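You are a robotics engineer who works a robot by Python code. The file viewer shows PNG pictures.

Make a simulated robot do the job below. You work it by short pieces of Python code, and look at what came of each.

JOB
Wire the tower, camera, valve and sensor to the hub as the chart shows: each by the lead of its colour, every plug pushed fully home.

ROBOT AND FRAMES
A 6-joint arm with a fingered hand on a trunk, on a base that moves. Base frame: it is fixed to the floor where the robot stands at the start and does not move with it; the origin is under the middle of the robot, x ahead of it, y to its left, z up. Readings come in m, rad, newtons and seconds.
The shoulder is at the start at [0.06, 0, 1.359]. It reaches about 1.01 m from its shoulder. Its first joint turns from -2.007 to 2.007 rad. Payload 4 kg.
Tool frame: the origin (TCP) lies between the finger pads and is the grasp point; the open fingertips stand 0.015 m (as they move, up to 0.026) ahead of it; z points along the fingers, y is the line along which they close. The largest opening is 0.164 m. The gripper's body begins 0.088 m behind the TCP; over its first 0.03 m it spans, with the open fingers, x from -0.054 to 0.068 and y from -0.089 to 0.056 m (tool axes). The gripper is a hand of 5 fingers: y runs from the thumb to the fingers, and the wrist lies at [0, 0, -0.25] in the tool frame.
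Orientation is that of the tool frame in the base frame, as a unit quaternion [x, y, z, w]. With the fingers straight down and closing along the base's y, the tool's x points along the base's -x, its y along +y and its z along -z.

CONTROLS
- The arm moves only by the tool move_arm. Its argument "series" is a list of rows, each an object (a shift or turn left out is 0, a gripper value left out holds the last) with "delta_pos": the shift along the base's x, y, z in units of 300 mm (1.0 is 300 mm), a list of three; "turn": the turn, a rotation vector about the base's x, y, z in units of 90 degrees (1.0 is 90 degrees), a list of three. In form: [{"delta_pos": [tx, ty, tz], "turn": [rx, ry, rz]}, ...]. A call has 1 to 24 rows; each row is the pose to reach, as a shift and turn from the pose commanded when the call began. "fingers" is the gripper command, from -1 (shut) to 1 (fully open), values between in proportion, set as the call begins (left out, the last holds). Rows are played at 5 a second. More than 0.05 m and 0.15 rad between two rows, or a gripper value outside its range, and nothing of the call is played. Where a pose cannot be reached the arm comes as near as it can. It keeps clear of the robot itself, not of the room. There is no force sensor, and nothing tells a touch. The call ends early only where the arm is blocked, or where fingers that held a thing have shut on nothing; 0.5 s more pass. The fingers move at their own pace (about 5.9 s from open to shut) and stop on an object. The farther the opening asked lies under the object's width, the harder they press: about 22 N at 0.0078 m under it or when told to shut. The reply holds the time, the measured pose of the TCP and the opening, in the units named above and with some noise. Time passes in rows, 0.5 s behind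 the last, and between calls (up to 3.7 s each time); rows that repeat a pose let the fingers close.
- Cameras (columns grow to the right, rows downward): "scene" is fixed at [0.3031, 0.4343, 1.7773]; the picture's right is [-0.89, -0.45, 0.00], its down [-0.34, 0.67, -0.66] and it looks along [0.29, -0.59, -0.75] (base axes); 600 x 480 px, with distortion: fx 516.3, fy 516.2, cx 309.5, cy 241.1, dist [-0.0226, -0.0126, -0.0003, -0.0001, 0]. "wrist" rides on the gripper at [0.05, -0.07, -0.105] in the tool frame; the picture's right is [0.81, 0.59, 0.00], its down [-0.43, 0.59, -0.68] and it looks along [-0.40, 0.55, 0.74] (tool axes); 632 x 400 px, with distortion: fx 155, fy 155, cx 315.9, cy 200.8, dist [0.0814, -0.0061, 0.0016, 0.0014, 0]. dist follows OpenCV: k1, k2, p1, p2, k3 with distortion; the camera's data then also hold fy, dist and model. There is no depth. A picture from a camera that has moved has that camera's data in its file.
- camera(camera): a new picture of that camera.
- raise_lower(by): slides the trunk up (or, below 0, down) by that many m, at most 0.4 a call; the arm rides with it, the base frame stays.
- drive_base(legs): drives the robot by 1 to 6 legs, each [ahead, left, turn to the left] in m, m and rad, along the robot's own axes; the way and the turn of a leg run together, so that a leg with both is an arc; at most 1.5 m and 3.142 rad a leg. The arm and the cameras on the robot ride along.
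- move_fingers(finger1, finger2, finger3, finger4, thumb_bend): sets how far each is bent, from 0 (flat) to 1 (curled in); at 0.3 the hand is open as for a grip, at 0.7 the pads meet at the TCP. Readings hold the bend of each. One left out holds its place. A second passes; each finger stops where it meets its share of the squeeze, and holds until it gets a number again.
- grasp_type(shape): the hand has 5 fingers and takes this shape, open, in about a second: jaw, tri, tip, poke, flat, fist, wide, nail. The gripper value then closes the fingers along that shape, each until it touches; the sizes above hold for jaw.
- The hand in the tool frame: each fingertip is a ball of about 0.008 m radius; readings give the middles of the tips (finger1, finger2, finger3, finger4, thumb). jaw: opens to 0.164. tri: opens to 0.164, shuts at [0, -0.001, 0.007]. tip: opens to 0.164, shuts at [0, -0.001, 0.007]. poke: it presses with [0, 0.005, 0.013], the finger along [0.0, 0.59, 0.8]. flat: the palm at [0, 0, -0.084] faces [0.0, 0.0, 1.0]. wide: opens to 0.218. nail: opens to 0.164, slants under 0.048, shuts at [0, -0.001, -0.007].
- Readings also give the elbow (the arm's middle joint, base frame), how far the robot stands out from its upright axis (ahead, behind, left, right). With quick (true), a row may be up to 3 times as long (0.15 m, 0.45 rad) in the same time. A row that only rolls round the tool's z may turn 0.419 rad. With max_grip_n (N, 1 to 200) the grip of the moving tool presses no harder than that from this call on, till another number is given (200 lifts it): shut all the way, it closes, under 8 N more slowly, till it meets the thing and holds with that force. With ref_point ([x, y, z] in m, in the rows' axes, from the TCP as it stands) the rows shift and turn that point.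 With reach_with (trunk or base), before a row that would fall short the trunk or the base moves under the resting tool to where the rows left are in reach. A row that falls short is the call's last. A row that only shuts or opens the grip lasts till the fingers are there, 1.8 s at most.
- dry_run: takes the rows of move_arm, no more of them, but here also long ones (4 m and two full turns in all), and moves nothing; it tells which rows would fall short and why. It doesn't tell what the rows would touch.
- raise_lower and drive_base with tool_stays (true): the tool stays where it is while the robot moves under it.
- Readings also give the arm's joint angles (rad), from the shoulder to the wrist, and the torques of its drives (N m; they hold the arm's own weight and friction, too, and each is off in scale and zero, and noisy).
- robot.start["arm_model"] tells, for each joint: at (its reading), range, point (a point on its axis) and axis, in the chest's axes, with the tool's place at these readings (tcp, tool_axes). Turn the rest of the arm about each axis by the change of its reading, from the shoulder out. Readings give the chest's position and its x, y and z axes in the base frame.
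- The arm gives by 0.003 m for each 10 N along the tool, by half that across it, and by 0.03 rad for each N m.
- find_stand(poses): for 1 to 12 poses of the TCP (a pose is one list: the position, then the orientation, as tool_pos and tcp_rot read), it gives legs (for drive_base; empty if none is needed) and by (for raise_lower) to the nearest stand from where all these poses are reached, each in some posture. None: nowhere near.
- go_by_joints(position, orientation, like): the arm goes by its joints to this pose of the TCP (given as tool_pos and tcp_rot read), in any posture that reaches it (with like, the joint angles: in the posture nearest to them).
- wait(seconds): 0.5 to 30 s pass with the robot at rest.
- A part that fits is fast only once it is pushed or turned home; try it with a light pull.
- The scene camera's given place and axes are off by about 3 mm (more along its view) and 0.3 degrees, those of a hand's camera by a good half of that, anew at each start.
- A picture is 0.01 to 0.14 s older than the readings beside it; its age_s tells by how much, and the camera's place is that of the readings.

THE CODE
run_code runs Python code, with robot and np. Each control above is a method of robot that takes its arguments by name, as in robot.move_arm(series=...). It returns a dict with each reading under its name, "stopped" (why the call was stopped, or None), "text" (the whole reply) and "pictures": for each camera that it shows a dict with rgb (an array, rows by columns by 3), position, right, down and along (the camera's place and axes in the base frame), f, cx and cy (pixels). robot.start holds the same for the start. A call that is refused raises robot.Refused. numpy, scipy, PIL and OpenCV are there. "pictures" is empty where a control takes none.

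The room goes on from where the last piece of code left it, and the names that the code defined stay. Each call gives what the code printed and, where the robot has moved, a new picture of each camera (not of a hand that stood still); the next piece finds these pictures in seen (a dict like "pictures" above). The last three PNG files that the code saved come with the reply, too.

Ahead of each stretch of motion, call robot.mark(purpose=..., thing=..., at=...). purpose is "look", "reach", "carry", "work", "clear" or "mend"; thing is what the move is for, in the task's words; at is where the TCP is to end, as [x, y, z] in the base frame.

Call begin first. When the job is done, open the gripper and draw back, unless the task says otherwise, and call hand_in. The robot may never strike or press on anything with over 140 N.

Request:
begin()

```text
The code runs in /workdir/runs/start0.
time: 0.0
tool_pos: [0.2776, -0.3918, 1.2018]
tcp_rot: [0.0, 1.0, -0.001, 0.001]
gripper_width: 0.1641
shape: jaw
bend: [0.3, 0.3, 0.3, 0.3, 0.3]
fingertips: [[0.0847, -0.028, 0.0075], [0.0533, 0.0731, 0.0073], [-0.0535, 0.0732, 0.0072], [-0.0847, -0.028, 0.0071], [0.0002, -0.0905, 0.0076]]
joint angles: [1.063, 0.237, 0.0, 2.063, 0.0, 0.841, -2.634]
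joint torques: [0.56, -14.81, 0.51, -8.86, -0.04, 0.11, -0.03]
elbow: [0.1205, -0.1067, 1.691]
trunk travel left (down, up): [-0.887, 0.103]
robot x, y, heading: [0.0003, -0.0025, 0.001]
stands out: [0.375, 0.308, 0.308, 0.491]
chest position: [-0.0002, -0.0004, 1.3595]
chest axes: [[1.0, 0.0, -0.0004], [0.0, 1.0, 0.0005], [0.0004, -0.0005, 1.0]]
at 0 s; pictures: scene, wrist
```

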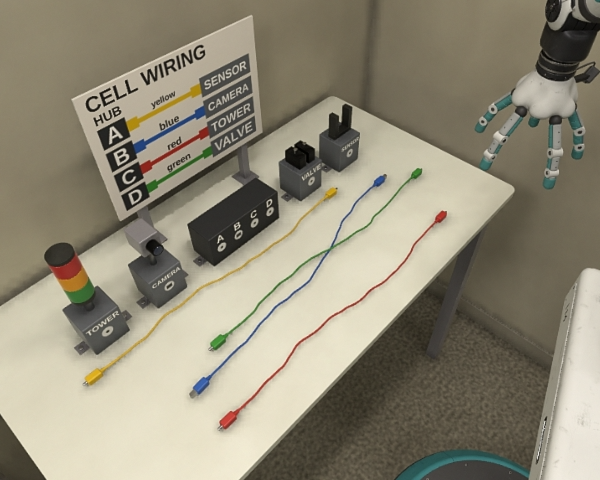

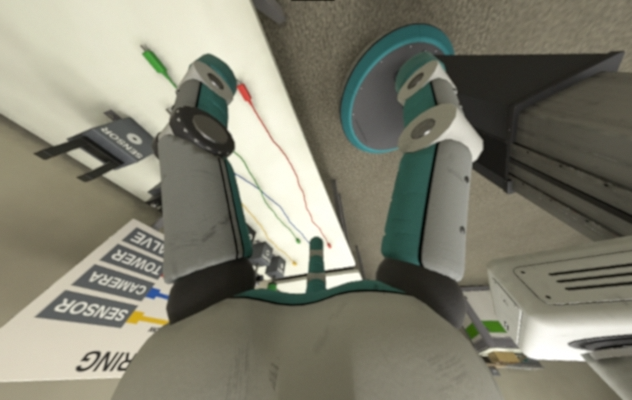

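```python
import cv2, json
from PIL import Image
s=robot.start
for k,v in s.items():
    if k not in('pictures','text'): print(k,v)
for c,p in s['pictures'].items():
    print(c,{k:(v if k!='rgb' else v.shape) for k,v in p.items()})
im=s['pictures']['scene']['rgb']
Image.fromarray(im).resize((1800,1440),Image.LANCZOS).save('s.png')
```

```text
stopped None
time 0.0
tool_pos [0.2776, -0.3918, 1.2018]
tcp_rot [0.0, 1.0, -0.001, 0.001]
gripper_width 0.1641
shape jaw
bend [0.3, 0.3, 0.3, 0.3, 0.3]
fingertips [[0.0847, -0.028, 0.0075], [0.0533, 0.0731, 0.0073], [-0.0535, 0.0732, 0.0072], [-0.0847, -0.028, 0.0071], [0.0002, -0.0905, 0.0076]]
joint angles [1.063, 0.237, 0.0, 2.063, 0.0, 0.841, -2.634]
joint torques [0.56, -14.81, 0.51, -8.86, -0.04, 0.11, -0.03]
elbow [0.1205, -0.1067, 1.691]
trunk travel left (down, up) [-0.887, 0.103]
robot x, y, heading [0.0003, -0.0025, 0.001]
stands out [0.375, 0.308, 0.308, 0.491]
chest position [-0.0002, -0.0004, 1.3595]
chest axes [[1.0, 0.0, -0.0004], [0.0, 1.0, 0.0005], [0.0004, -0.0005, 1.0]]
arm_model {'at': [1.06256, 0.23719, 0.0, 2.06263, -0.00017, 0.8416, -2.63318], 'range': [[-1.95477, 1.95477], [-0.31416, 2.70526], [0.0, 0.0], [0.03491, 2.56563], [-2.86234, 2.86234], [-1.41372, 1.41372], [-3.00197, 3.00197]], 'point': [[0.0595, 0.0006, -0.0996], [0.0595, 0.0006, 0.0004], [0.0715, -0.021, 0.1032], [0.1181, -0.1047, 0.3341], [0.1777, -0.2117, 0.2771], [0.2776, -0.3909, 0.0941], [0.2776, -0.3909, 0.0241]], 'axis': [[0.0004, -0.0005, -1.0], [0.8736, 0.4867, 0.0001], [0.0, 0.0, 0.0], [0.8736, 0.4867, 0.0001], [0.3632, -0.6518, -0.6657], [0.8735, 0.4867, 0.0], [0.0004, -0.0006, -1.0]], 'slides': [False, False, False, False, False, False, False], 'tcp': [0.2777, -0.391, -0.1559], 'tool_axes': [[-1.0, 0.0001, -0.0004], [0.0001, 1.0, -0.0006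], [0.0004, -0.0006, -1.0]]}
scene {'position': array([0.3031, 0.4343, 1.7773]), 'right': array([-0.8949, -0.4462,  0.    ]), 'down': array([-0.3355,  0.6729, -0.6592]), 'along': array([ 0.2942, -0.5899, -0.752 ]), 'f': 516.3, 'cx': 309.5, 'cy': 241.1, 'fy': 516.2, 'dist': array([-0.0226, -0.0126, -0.0003, -0.0001,  0.    ]), 'model': 'radial', 'age_s': 0.025, 'rgb': (480, 600, 3)}
wrist {'position': array([ 0.2278, -0.4636,  1.307 ]), 'right': array([-0.8087,  0.5882, -0.0012]), 'down': array([0.4322, 0.5955, 0.6771]), 'along': array([ 0.399 ,  0.5471, -0.7359]), 'f': 155.0, 'cx': 315.9, 'cy': 200.8, 'fy': 155.0, 'dist': array([ 0.0814, -0.0061,  0.0016,  0.0014,  0.    ]), 'model': 'radial', 'age_s': 0.042, 'rgb': (400, 632, 3)}
at 0 s; pictures: s.png
```

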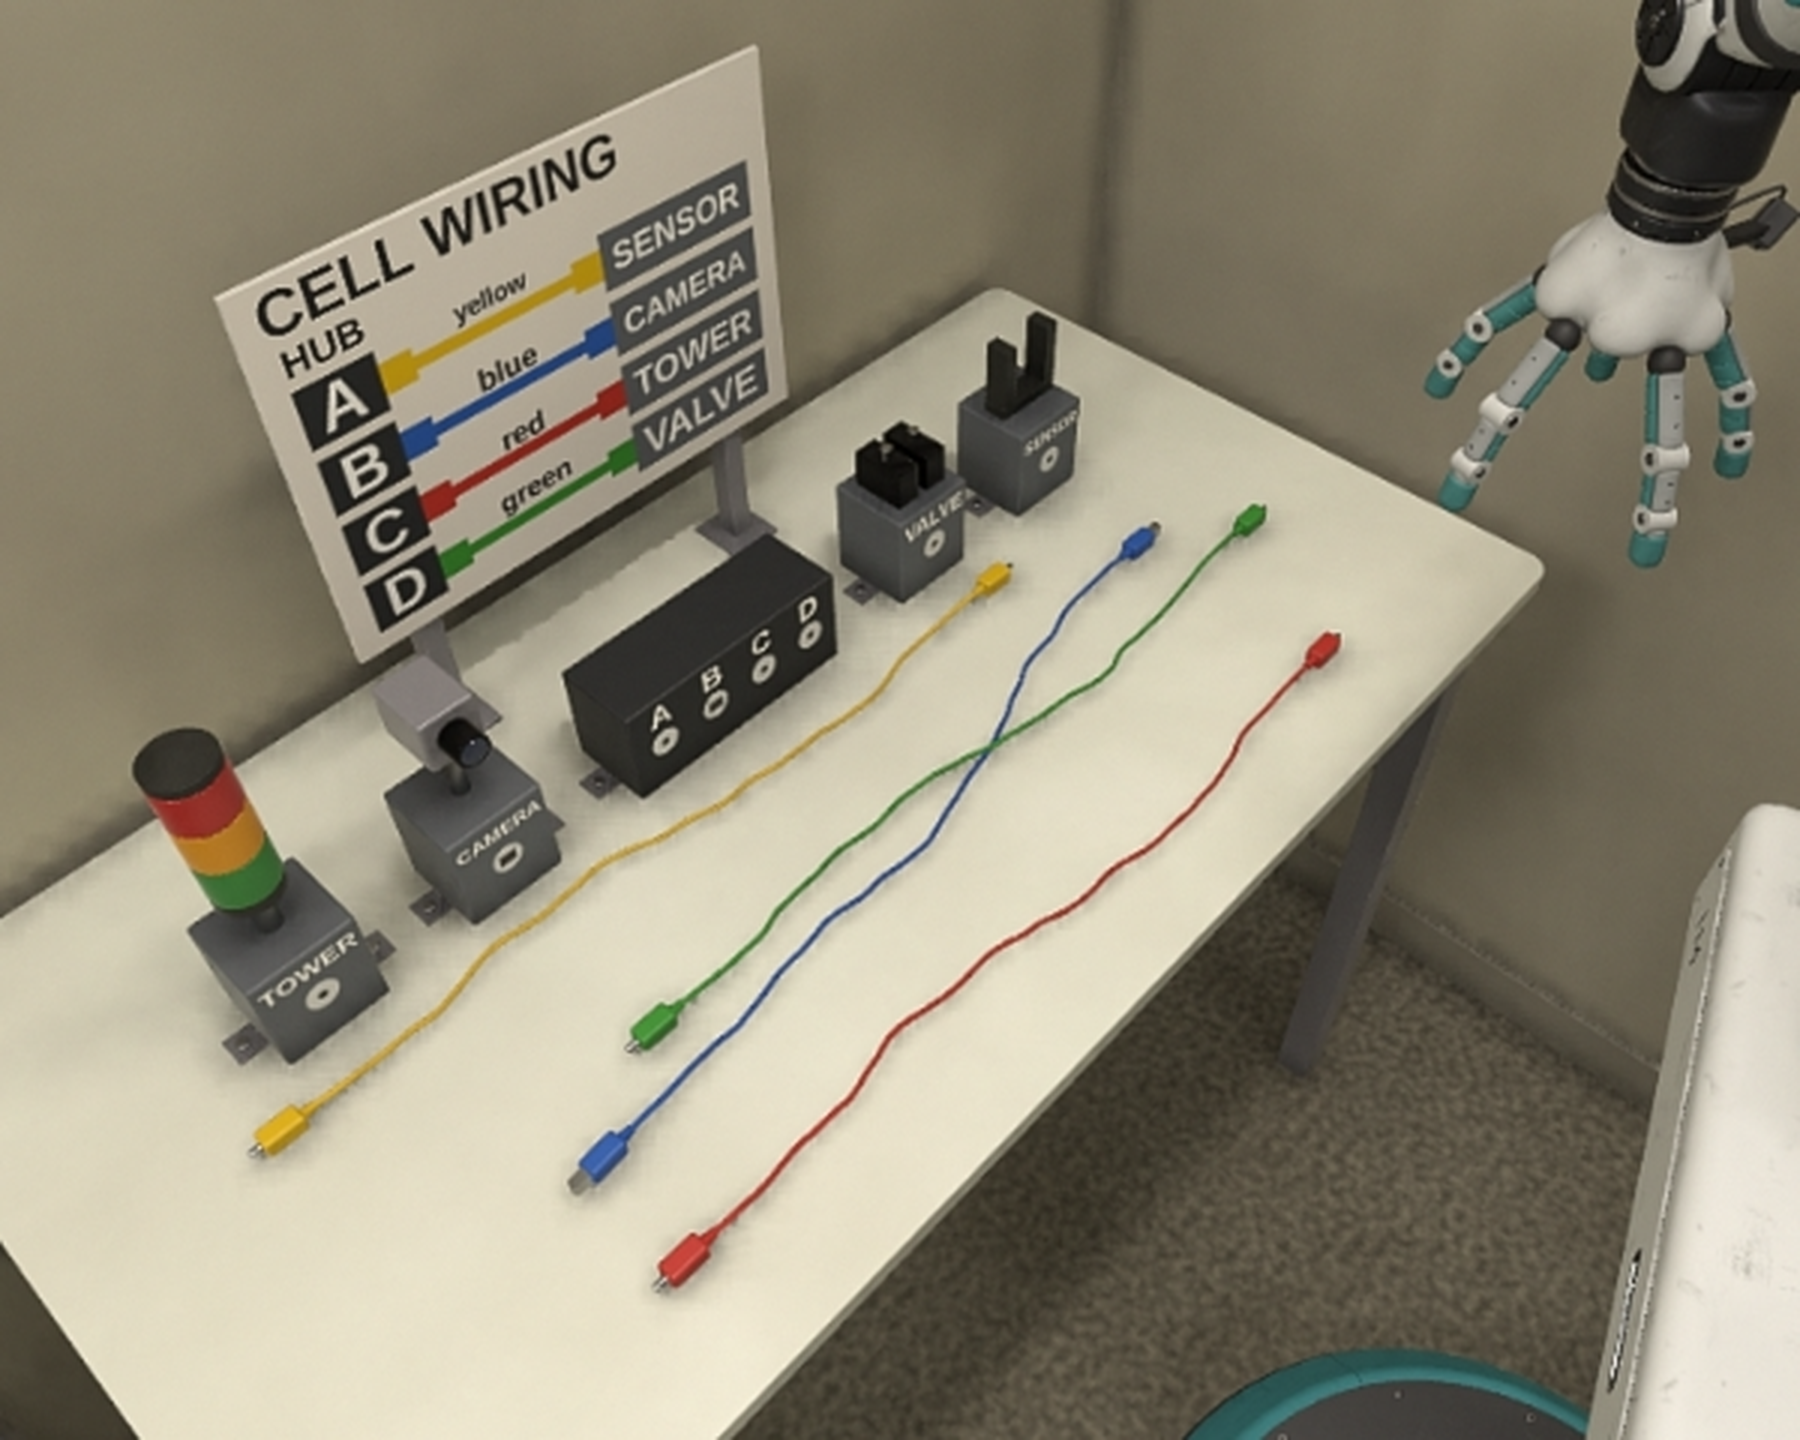

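```python
from scipy.spatial.transform import Rotation as Rot
from scipy.optimize import least_squares
def KD(p): return np.array([[p['f'],0,p['cx']],[0,p.get('fy',p['f']),p['cy']],[0,0,1.]]),np.array(p['dist'],float)
def RC(p):
    M=np.stack([p['right'],p['down'],p['along']],1)
    u,_,vt=np.linalg.svd(M); return u@vt
def proj(p,P):
    P=np.atleast_2d(np.array(P,float)); K,D=KD(p)
    X=(P-p['position'])@RC(p)
    uv,_=cv2.projectPoints(X.reshape(-1,1,3),np.zeros(3),np.zeros(3),K,D)
    return uv.reshape(-1,2)
def ray(p,uv):
    K,D=KD(p)
    n=cv2.undistortPointsIter(np.array(uv,float).reshape(-1,1,2),K,D,None,None,(cv2.TERM_CRITERIA_COUNT|cv2.TERM_CRITERIA_EPS,100,1e-10)).reshape(-1,2)
    d=np.c_[n,np.ones(len(n))]@RC(p).T
    d/=np.linalg.norm(d,axis=1)[:,None]
    return d[0] if len(d)==1 else d
def onz(p,uv,z):
    d=ray(p,uv); return p['position']+d*((z-p['position'][2])/d[...,2])[...,None]
def tri(obs):
    A=np.zeros((3,3));b=np.zeros(3)
    for p,uv in obs:
        d=ray(p,uv);M=np.eye(3)-np.outer(d,d);A+=M;b+=M@p['position']
    X=np.linalg.solve(A,b)
    return X,[np.round(proj(p,X)[0]-uv,2) for p,uv in obs]
def avg(cam,n=6):
    ps=[robot.camera(camera=cam) for i in range(n)]
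    q=[r['pictures'][cam] for r in ps]
    p=dict(q[-1]); p['rgbf']=np.mean([x['rgb'].astype(np.float32) for x in q],0); p['rgb']=np.clip(p['rgbf']+.5,0,255).astype(np.uint8)
    for k in('position','right','down','along'): p[k]=np.mean([x[k] for x in q],0)
    p['all']=q; p['reps']=[{k:v for k,v in r.items() if k!='pictures'} for r in ps]
    return p
def crop(p,x0,y0,x1,y1,s=8,grid=10,pts=None,gamma=1.0):
    im=p['rgb'] if isinstance(p,dict) else p
    x0=int(max(0,x0));y0=int(max(0,y0));x1=int(min(im.shape[1],x1));y1=int(min(im.shape[0],y1))
    c=im[y0:y1,x0:x1]
    if gamma!=1: c=(255*(c/255.)**gamma).astype(np.uint8)
    c=cv2.resize(c,None,fx=s,fy=s,interpolation=cv2.INTER_CUBIC).copy()
    if grid:
        for x in range(-(-x0//grid)*grid,x1,grid):
            X=int((x-x0+.5)*s); cv2.line(c,(X,0),(X,8),(255,0,255),1); cv2.putText(c,str(x),(X-12,20),0,.4,(255,0,255),1)
            for y in range(-(-y0//grid)*grid,y1,grid):
                cv2.circle(c,(X,int((y-y0+.5)*s)),1,(255,0,255),-1)
        for y in range(-(-y0//grid)*grid,y1,grid):
            Y=int((y-y0+.5)*s); cv2.line(c,(0,Y),(8,Y),(255,0,255),1); cv2.putText(c,str(y),(10,Y+4),0,.4,(255,0,255),1)
    if pts is not None:
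        for u,v in pts:
            cv2.drawMarker(c,(int(round((u-x0+.5)*s-.5)),int(round((v-y0+.5)*s-.5))),(0,255,255),cv2.MARKER_CROSS,7,1)
    return c
def save(n,c): Image.fromarray(c).save(n)
S0=avg('scene',10); W0=avg('wrist',10)
print(S0['reps'][-1]); print([x['position'] for x in W0['all']])
save('a.png',crop(S0,50,170,300,400,6))
save('b.png',crop(S0,260,90,460,240,7))
save('c.png',crop(W0,20,20,360,320,4,20))
```

```text
{'stopped': None, 'text': 'taken', 'taken': ''}
[array([ 0.2278, -0.4636,  1.307 ]), array([ 0.2278, -0.4636,  1.307 ]), array([ 0.2278, -0.4636,  1.307 ]), array([ 0.2278, -0.4636,  1.307 ]), array([ 0.2278, -0.4636,  1.307 ]), array([ 0.2278, -0.4636,  1.307 ]), array([ 0.2278, -0.4636,  1.307 ]), array([ 0.2278, -0.4636,  1.307 ]), array([ 0.2278, -0.4636,  1.307 ]), array([ 0.2278, -0.4636,  1.307 ])]
at 0 s; pictures: a.png, b.png, c.png
```

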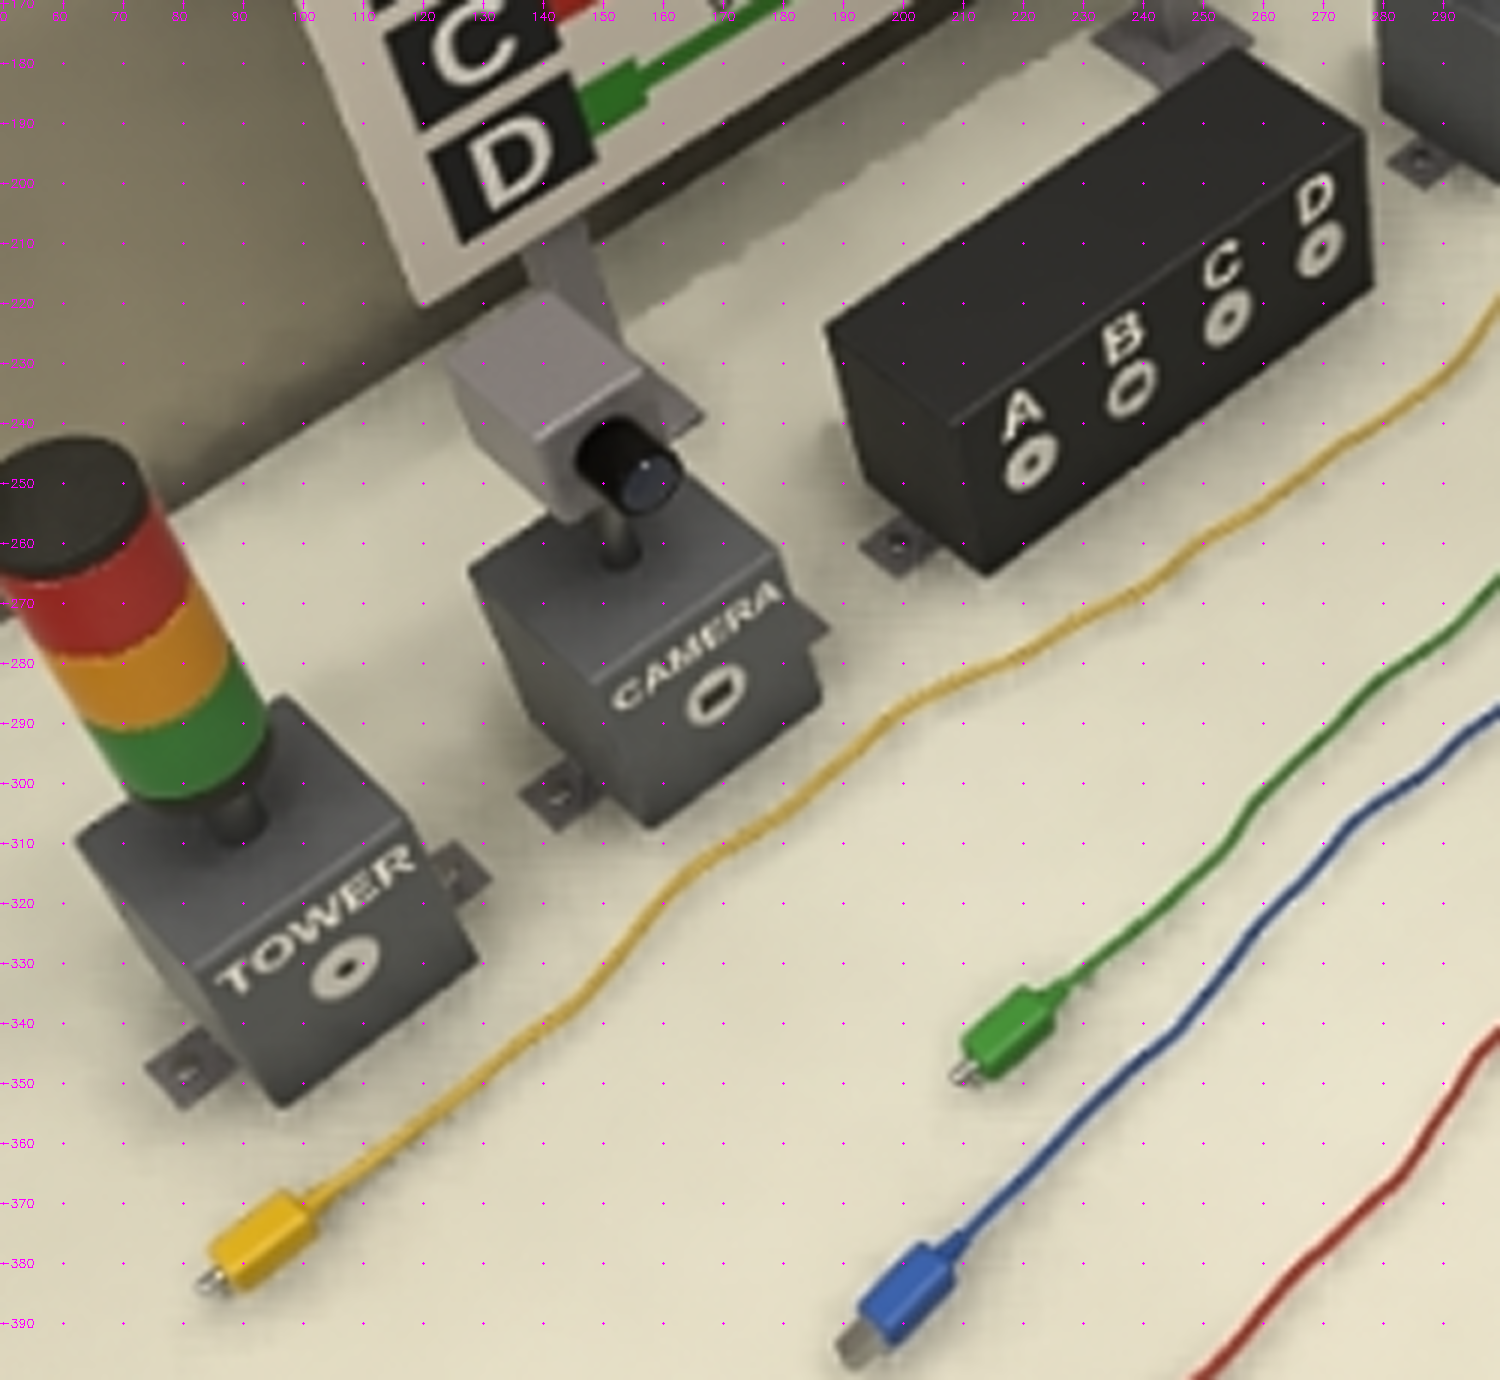

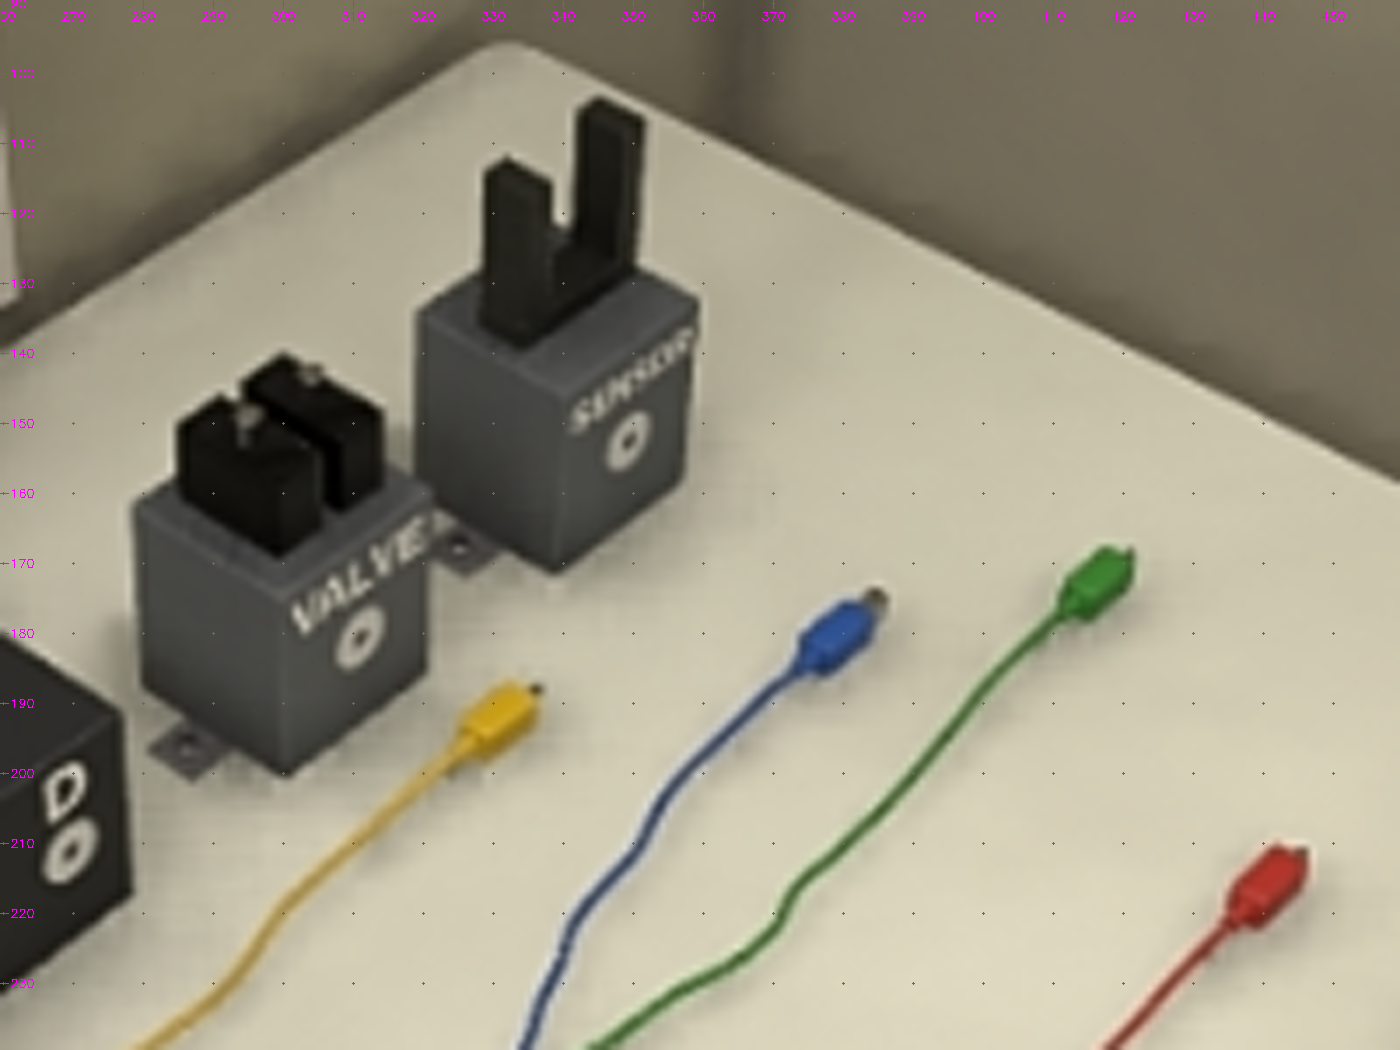

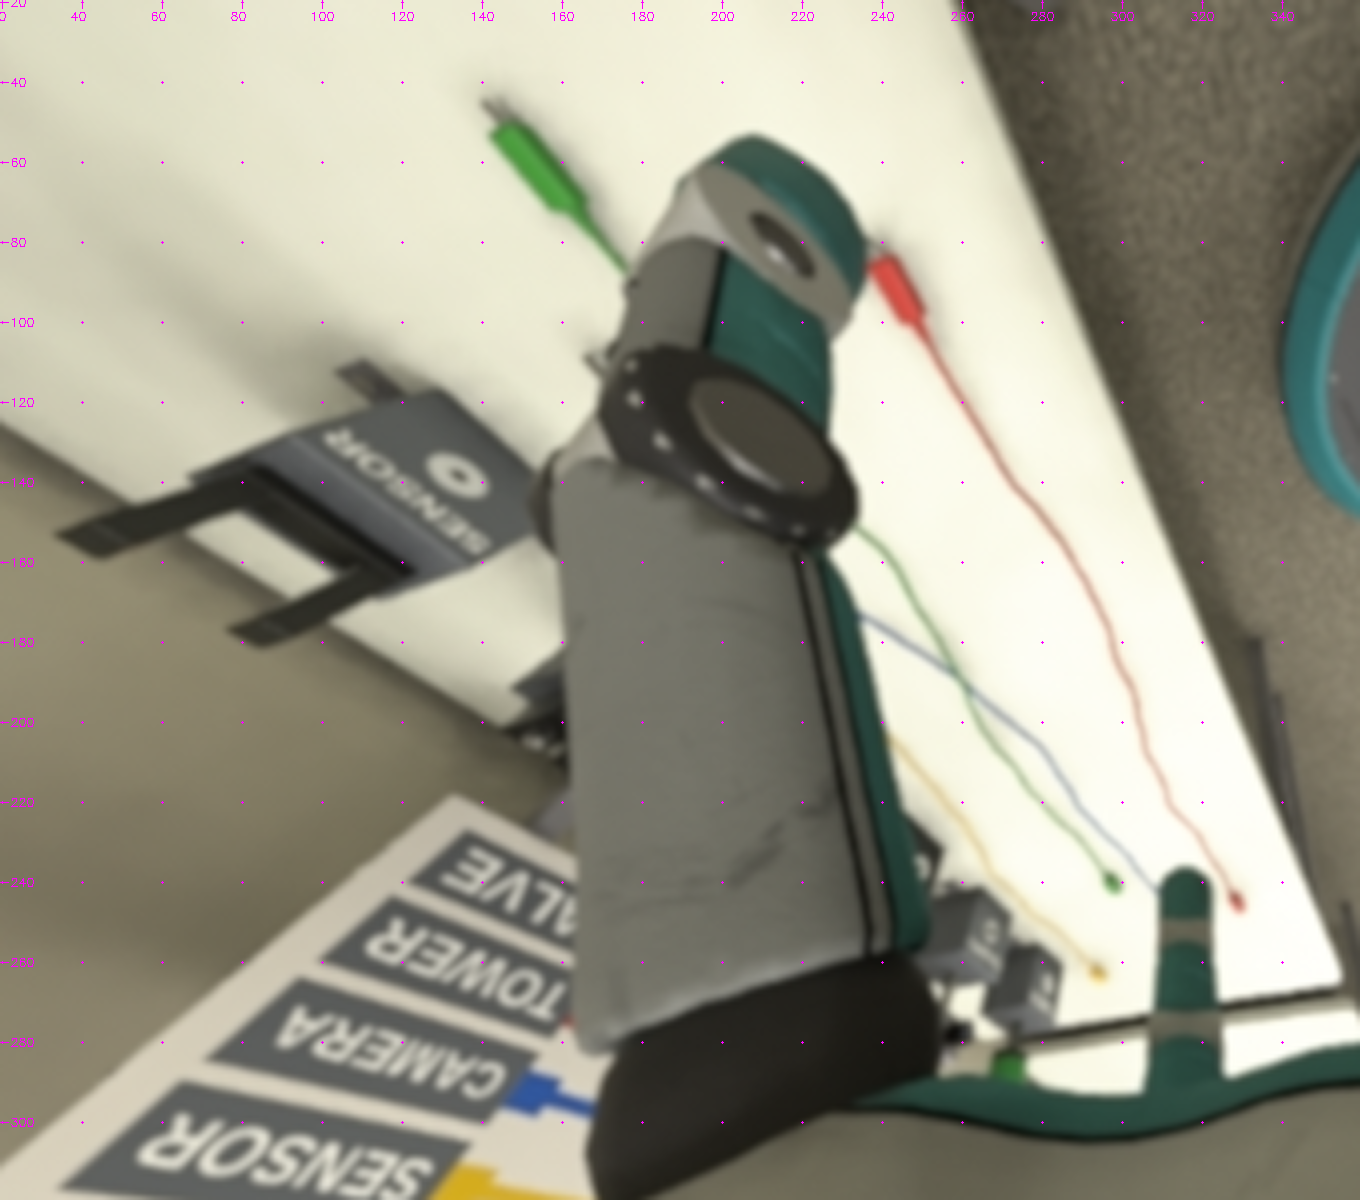

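```python
pairs={'gR':((416.3,172.8),(153.8,61.2)),'rR':((440.7,216),(243.7,91.5)),'sens':((349.3,152.5),(133.5,138.2)),'gL':((217.5,341.7),(297.6,240)),'rL':((228,420),(328.7,244.8)),'yL':((93.3,376.2),(294,262.5)),'cross':((329.7,248.7),(260,190)),'tow':((107,330.7),(281,268)),'cam':((168.7,285.3),(268,253.7))}
for k,(a,b) in pairs.items(): print(k,*tri([(S0,a),(W0,b)]))
print(np.std([x['rgb'][100:140,100:140].astype(float) for x in S0['all']],0).mean())
```

```text
gR [ 0.51588299 -0.63940912  0.85163334] [array([0.13, 0.25]), array([-0.45,  0.05])]
rR [ 0.40743981 -0.50849059  0.85431474] [array([0.53, 0.54]), array([-0.72,  0.34])]
sens [ 0.69625526 -0.59387644  0.89045294] [array([-0.07, -0.24]), array([ 0.38, -0.05])]
gL [0.70945158 0.0377464  0.85515676] [array([0.09, 0.14]), array([-0.06,  0.04])]
rL [0.60298354 0.1666337  0.85636942] [array([-0.11, -0.13]), array([ 0.05, -0.03])]
yL [0.88490944 0.21017028 0.85338831] [array([0.  , 0.01]), array([-0.,  0.])]
cross [ 0.61162592 -0.29155911  0.85148506] [array([0.12, 0.18]), array([-0.13,  0.06])]
tow [0.89994129 0.13307885 0.90642294] [array([-1.25, -2.42]), array([ 0.84, -0.64])]
cam [ 0.85653763 -0.01082877  0.90135918] [array([-0.2, -0.4]), array([ 0.17, -0.12])]
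0.7106200055601636
at 0 s; pictures: none, as the robot has not moved
```

```python
def topview(p,z,xr=(0.25,1.2),yr=(-0.9,0.4),res=0.001,grid=0.1):
    xs=np.arange(xr[1],xr[0],-res); ys=np.arange(yr[1],yr[0],-res)
    Y,X=np.meshgrid(ys,xs); P=np.c_[X.ravel(),Y.ravel(),np.full(X.size,z)]
    uv=proj(p,P).reshape(*X.shape,2).astype(np.float32)
    c=cv2.remap(p['rgb'],uv[...,0],uv[...,1],cv2.INTER_CUBIC).copy()
    if grid:
        for x in np.arange(np.ceil(xr[0]/grid)*grid,xr[1],grid):
            r=int(round((xr[1]-x)/res)); cv2.putText(c,'%.2f'%x,(2,r+4),0,.4,(255,0,255),1)
            for y in np.arange(np.ceil(yr[0]/grid)*grid,yr[1],grid):
                cc=int(round((yr[1]-y)/res)); cv2.drawMarker(c,(cc,r),(255,0,255),cv2.MARKER_CROSS,5,1)
        for y in np.arange(np.ceil(yr[0]/grid)*grid,yr[1],grid):
            cc=int(round((yr[1]-y)/res)); cv2.putText(c,'%.2f'%y,(cc-15,12),0,.4,(255,0,255),1)
    return c
save('a.png',topview(S0,0.847))
ZT=0.846
base={'tower':((96.5,354.2),(129.5,329.7)),'camera':((158,307.7),(186.7,286.2)),'hub':((214,265.7),(278.7,217.2)),'valve':((300.3,200.7),(320.8,185.3)),'sensor':((338.7,171.7),(357.5,157.7))}
for k,(a,b) in base.items():
    A=onz(S0,a,ZT);B=onz(S0,b,ZT);d=B-A
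    print(k,A.round(4),B.round(4),np.linalg.norm(d).round(4),np.degrees(np.arctan2(d[1],d[0]))+90)
```

```text
tower [0.917  0.1681 0.846 ] [0.8944 0.0924 0.846 ] 0.0791 -16.677277715709778
camera [0.8749 0.0209 0.846 ] [ 0.8529 -0.0543  0.846 ] 0.0783 -16.282410981765906
hub [ 0.8307 -0.1306  0.846 ] [ 0.7718 -0.3331  0.846 ] 0.2109 -16.220457189876072
valve [ 0.7504 -0.4096  0.846 ] [ 0.7284 -0.4857  0.846 ] 0.0792 -16.115846175393457
sensor [ 0.7084 -0.5565  0.846 ] [ 0.6857 -0.6339  0.846 ] 0.0806 -16.33194338914781
at 0 s; pictures: a.png
```

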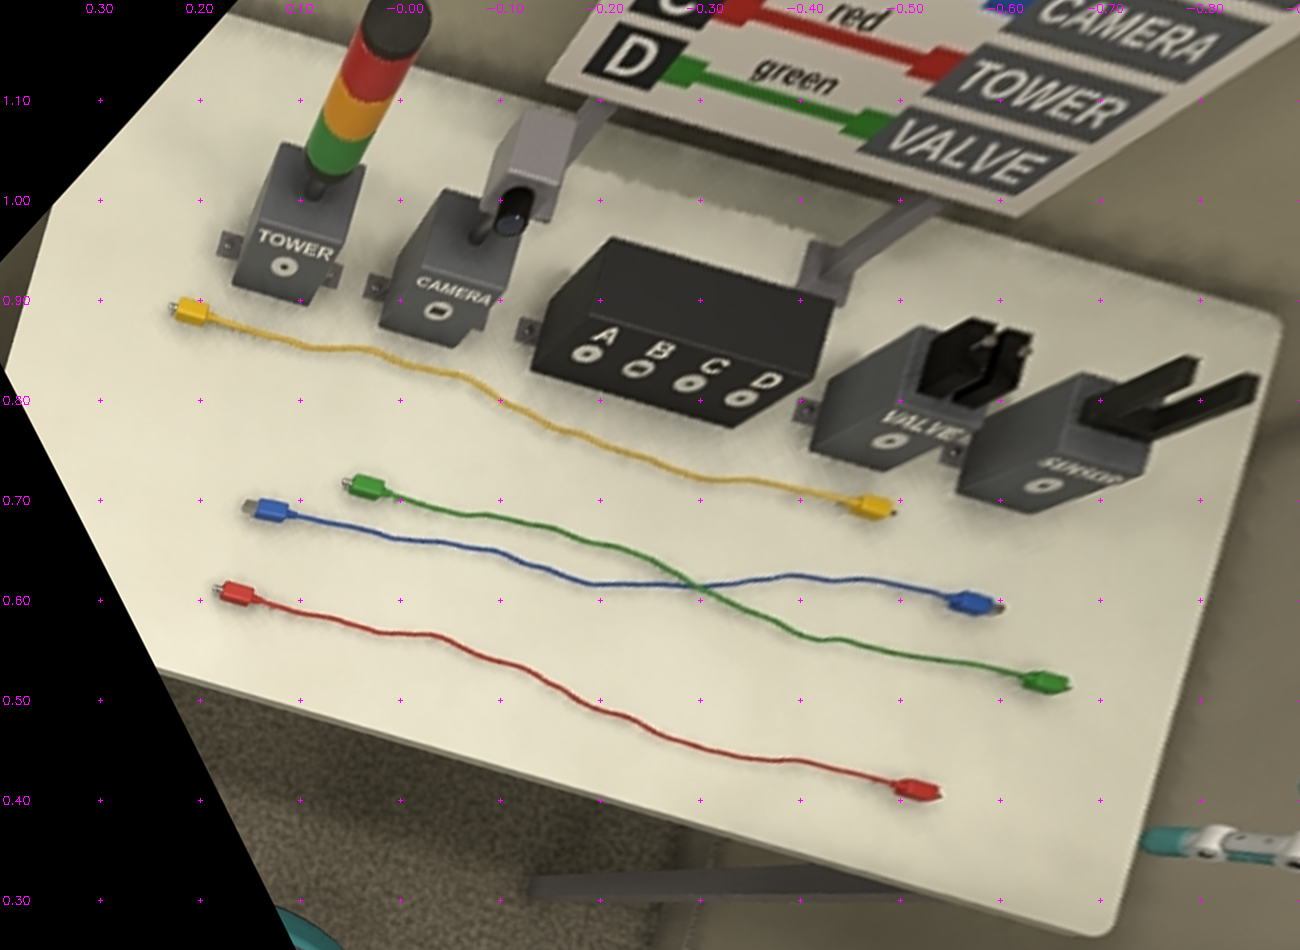

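```python
pts=np.array([onz(S0,q,ZT) for k,ab in base.items() for q in ab])
c=pts.mean(0);_,_,vt=np.linalg.svd(pts-c);V=vt[0]*np.sign(vt[0][1]);V[2]=0;U=np.array([V[1],-V[0],0]);Z=np.array([0,0,1.]);UF=c@U
print(U,np.degrees(np.arctan2(U[1],U[0])),UF,(pts@U-UF).round(4))
def onu(p,uv,u):
    d=ray(p,uv); return p['position']+d*((u-p['position']@U)/(d@U))
def tf(P): P=np.array(P); return np.stack([P@U,P@V,P[...,2]],-1)
def ft(q): return q[0]*U+q[1]*V+q[2]*Z
sock_px={'tower':(107,330.7),'camera':(168.7,285.3),'A':(221.2,246.5),'B':(238,234.3),'C':(253.9,222.4),'D':(269.5,211),'valve':(311,180.8),'sensor':(349.3,152.5)}
for k,q in sock_px.items(): print(k,tf(onu(S0,q,UF)).round(4),onu(S0,q,UF).round(4))
for k,q in {'towerTL':(82.5,331),'towerTR':(117.5,306),'hubTL':(208,240),'hubTR':(277,191.5),'sensTR':(359.3,132.3)}.items(): print(k,tf(onu(S0,q,UF)).round(4))
for k,q in {'towerBL':(62,309.5),'towerBR':(96.7,285.3),'hubBL':(187,224),'hubBR':(255.5,177.5)}.items(): print(k,tf(onz(S0,q,0.936)).round(4))
for k,q in {'towertop':(59,253.5),'camtop':(140,230),'senstop':(346.7,106),'valvetop':(295,149)}.items(): print(k,tf(onu(S0,q,UF+0.035)).round(4))
def frontview(p,u,vr=(-0.5,0.5),zr=(0.8,1.15),res=0.0006):
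    zs=np.arange(zr[1],zr[0],-res); vs=np.arange(vr[1],vr[0],-res)
    VV,ZZ=np.meshgrid(vs,zs); P=u*U+VV.reshape(-1,1)*V+ZZ.reshape(-1,1)*Z
    uv=proj(p,P).reshape(*VV.shape,2).astype(np.float32)
    return cv2.remap(p['rgb'],uv[...,0],uv[...,1],cv2.INTER_CUBIC)
save('a.png',frontview(S0,UF))
save('b.png',np.vstack([np.hstack([crop(S0,x-20,y-20,x+20,y+20,16,5) for x,y in row]) for row in [[(93,376),(217,342)],[(200,385),(228,420)]]]))
save('c.png',crop(S0,460,0,600,200,7))
```

```text
[ 0.96091881 -0.27683033  0.        ] -16.071119642090398 0.8344314467076915 [ 0.0002 -0.0006  0.0004  0.0002 -0.     -0.0006  0.     -0.      0.0003
 -0.    ]
tower [0.8344 0.376  0.8889] [0.9059 0.1303 0.8889]
camera [0.8344 0.2231 0.8886] [ 0.8636 -0.0166  0.8886]
A [0.8344 0.0753 0.8889] [ 0.8227 -0.1587  0.8889]
B [0.8344 0.0241 0.8884] [ 0.8085 -0.2079  0.8884]
C [ 0.8344 -0.0266  0.889 ] [ 0.7945 -0.2566  0.889 ]
D [ 0.8344 -0.0782  0.8887] [ 0.7802 -0.3062  0.8887]
valve [ 0.8344 -0.2265  0.8876] [ 0.7391 -0.4487  0.8876]
sensor [ 0.8344 -0.3796  0.8881] [ 0.6967 -0.5958  0.8881]
towerTL [0.8344 0.4145 0.9341]
towerTR [0.8344 0.3366 0.9335]
hubTL [0.8344 0.1051 0.9362]
hubTR [ 0.8344 -0.1068  0.9333]
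sensTR [ 0.8344 -0.4172  0.9341]
towerBL [0.9056 0.4159 0.936 ]
towerBR [0.9066 0.3372 0.936 ]
hubBL [0.906  0.1059 0.936 ]
hubBR [ 0.9058 -0.1045  0.936 ]
towertop [0.8694 0.3764 1.1011]
camtop [0.8694 0.2269 1.0405]
senstop [ 0.8694 -0.4006  1.0086]
valvetop [ 0.8694 -0.2069  0.9827]
at 0 s; pictures: a.png, b.png, c.png
```

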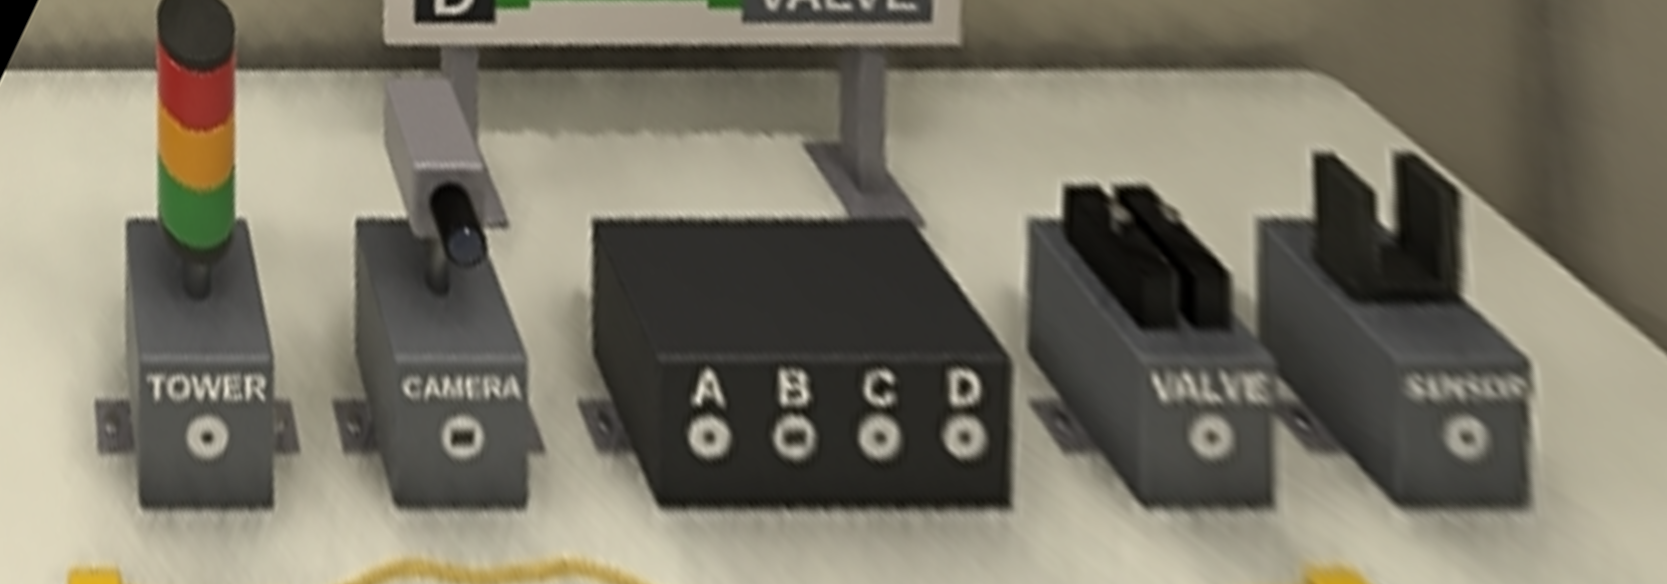

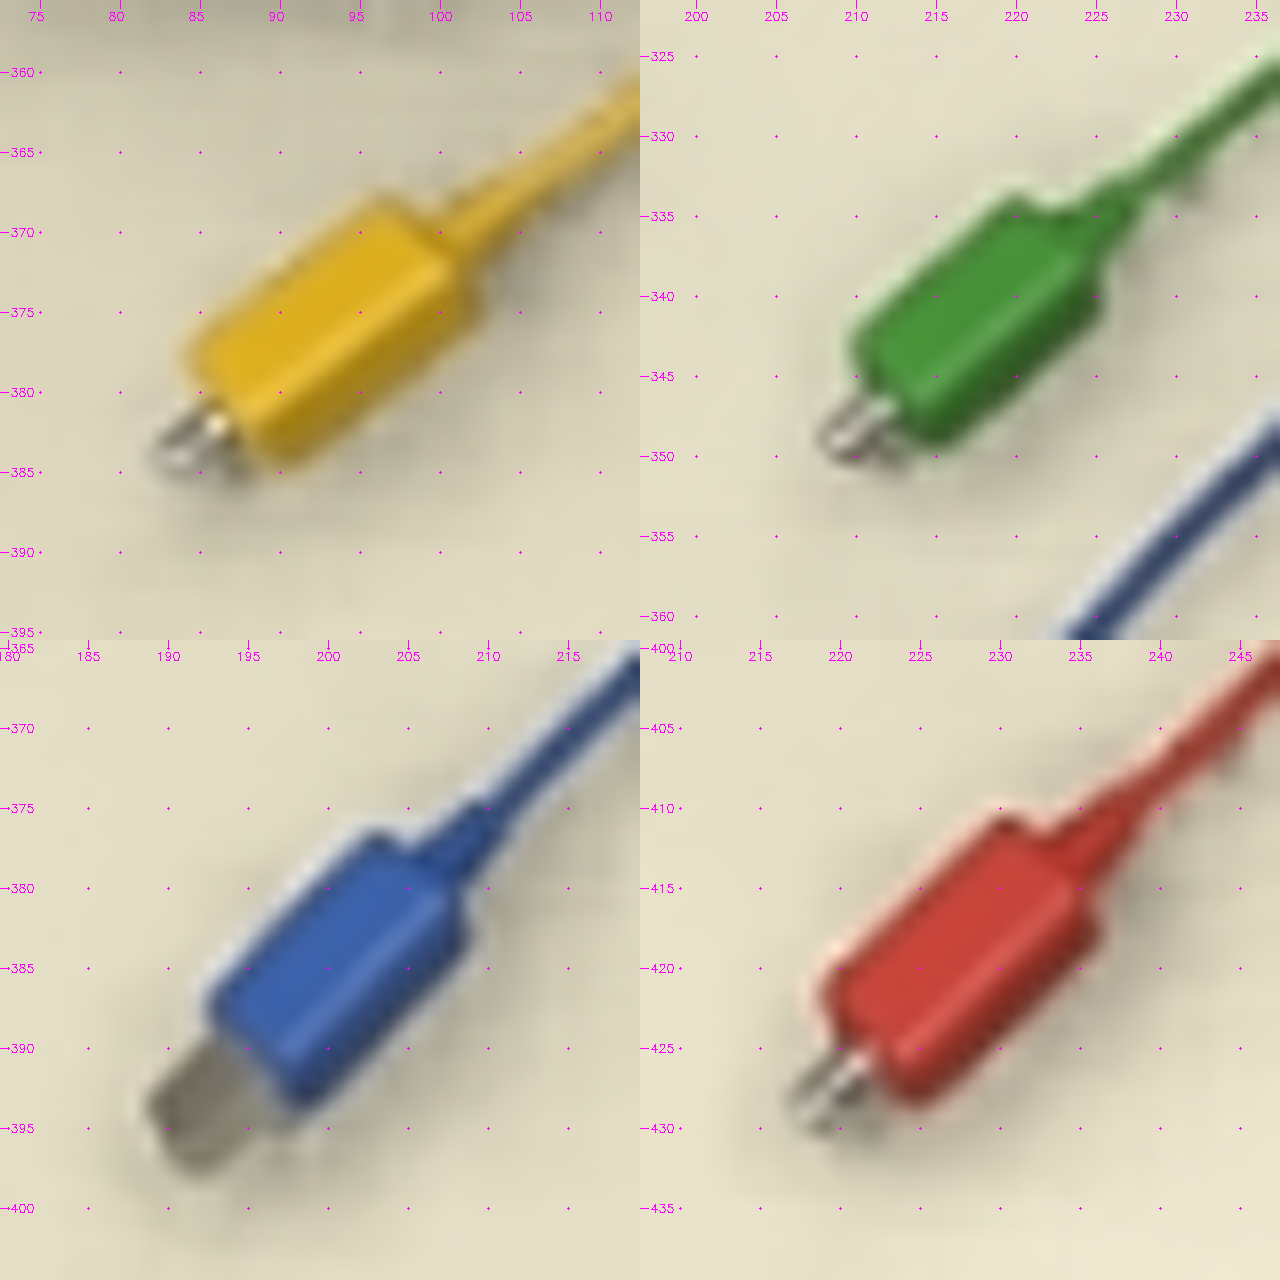

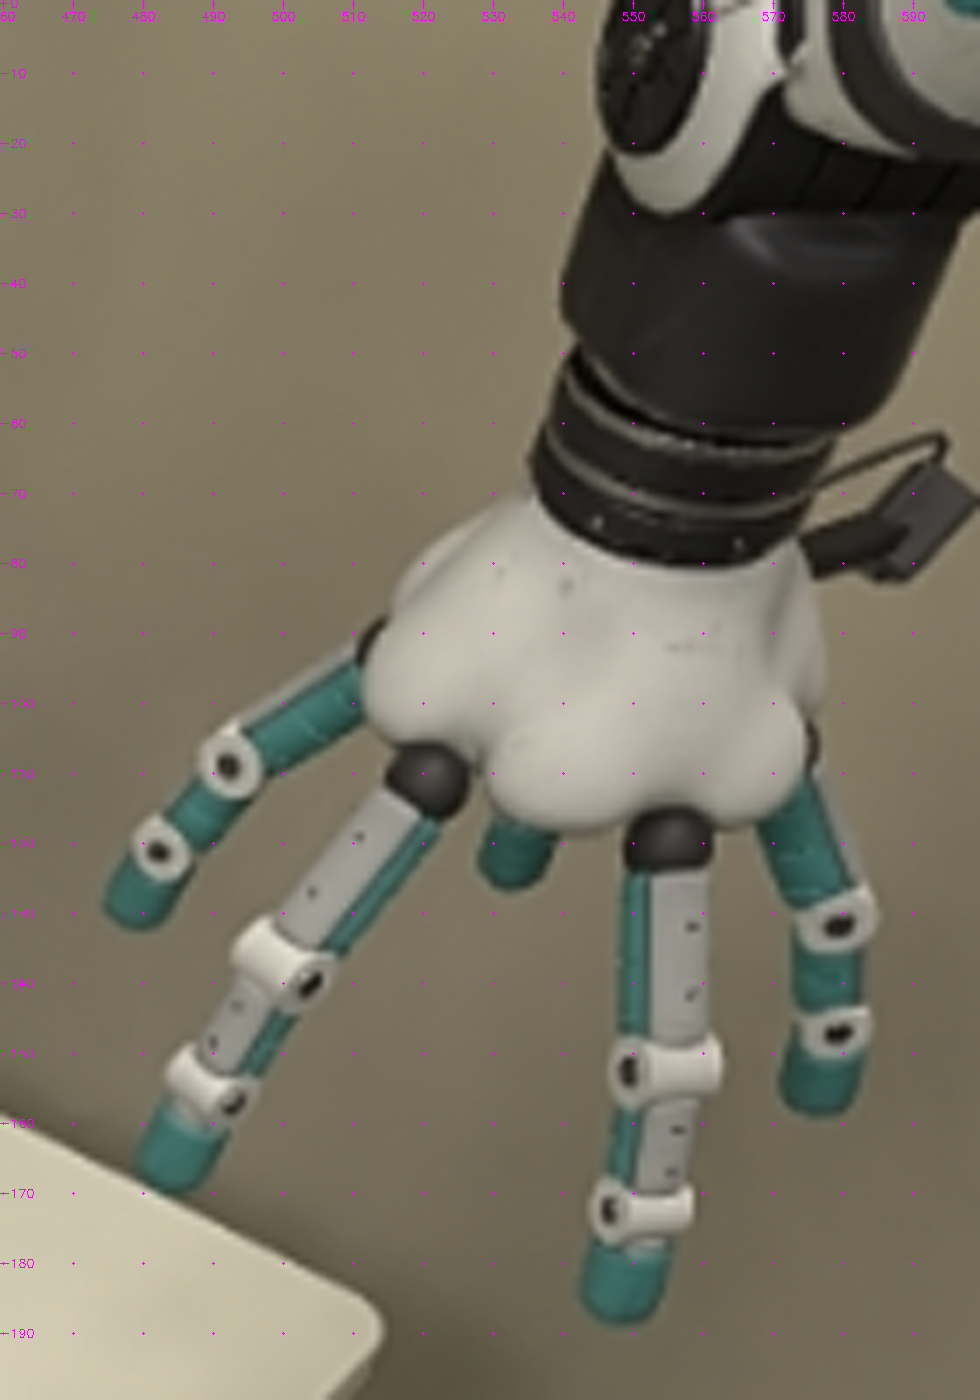

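```python
T0=np.array(s['tool_pos']);R0=Rot.from_quat(s['tcp_rot']).as_matrix()
tips=np.array(s['fingertips'])
print(proj(S0,tips@R0.T+T0).round(1))
AZ=np.radians([-18,54,126,198,270])
def onfinger(p,uv,i,off=0):
    e=np.array([np.cos(AZ[i]),np.sin(AZ[i]),0]);n=np.array([-e[1],e[0],0])
    o=R0.T@(p['position']-T0);d=R0.T@ray(p,uv)
    X=o+d*((off*np.sign(o@n)-o@n)/(d@n)); return np.array([X@e,X[2]])
for q,off in [((516,93),0),((492.2,108.9),.009),((482.2,121.2),.008),((479.3,127.3),0)]: print('f4',onfinger(S0,q,3,off).round(4))
for q,off in [((579.3,131.7),.009),((579.2,147.3),.008),((576.5,153.7),0)]: print('f1',onfinger(S0,q,0,off).round(4))
for q,off in [((209.5,128.5),.0095),((215,80.5),.0085)]: print('th',onfinger(W0,q,4,off).round(4))
for q,off in [((423,128.5),.0095),((416,80.5),.0085)]: print('f1',onfinger(W0,q,0,off).round(4))
print(R0.T@(W0['position']-T0))
# plug top-face corners (red, yellow)
for nm,qs in {'red':[(218.5,421.5),(230.3,410.3),(235,414.5),(223,425.5)],'yel':[(84,377.7),(96.5,367.5),(101,371.8),(87.8,382)],'blue':[(192.3,387.3),(203,376.3),(208,380.3),(197,391)]}.items():
    P=np.array([onz(S0,q,0.860) for q in qs]);print(nm,np.linalg.norm(P-np.roll(P,1,0),axis=1).round(4))
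save('a.png',crop(W0,140,30,500,330,4,20))
```

```text
[[579.5 154.7]
 [552.2 183.8]
 [489.1 164.9]
 [485.4 128.1]
 [537.6 122.8]]
f4 [ 0.0553 -0.084 ]
f4 [ 0.0839 -0.0424]
f4 [ 0.0957 -0.0095]
f4 [0.101  0.0112]
f1 [ 0.0664 -0.0471]
f1 [ 0.0788 -0.0145]
f1 [0.0832 0.0056]
th [ 0.0777 -0.0485]
th [ 0.0895 -0.0174]
f1 [ 0.0756 -0.0439]
f1 [ 0.0882 -0.0095]
[ 0.04958964 -0.07201036 -0.10515558]
red [0.0116 0.0287 0.0123 0.0285]
yel [0.0133 0.0286 0.0145 0.0293]
blue [0.0125 0.0286 0.0135 0.0284]
at 0 s; pictures: a.png
```

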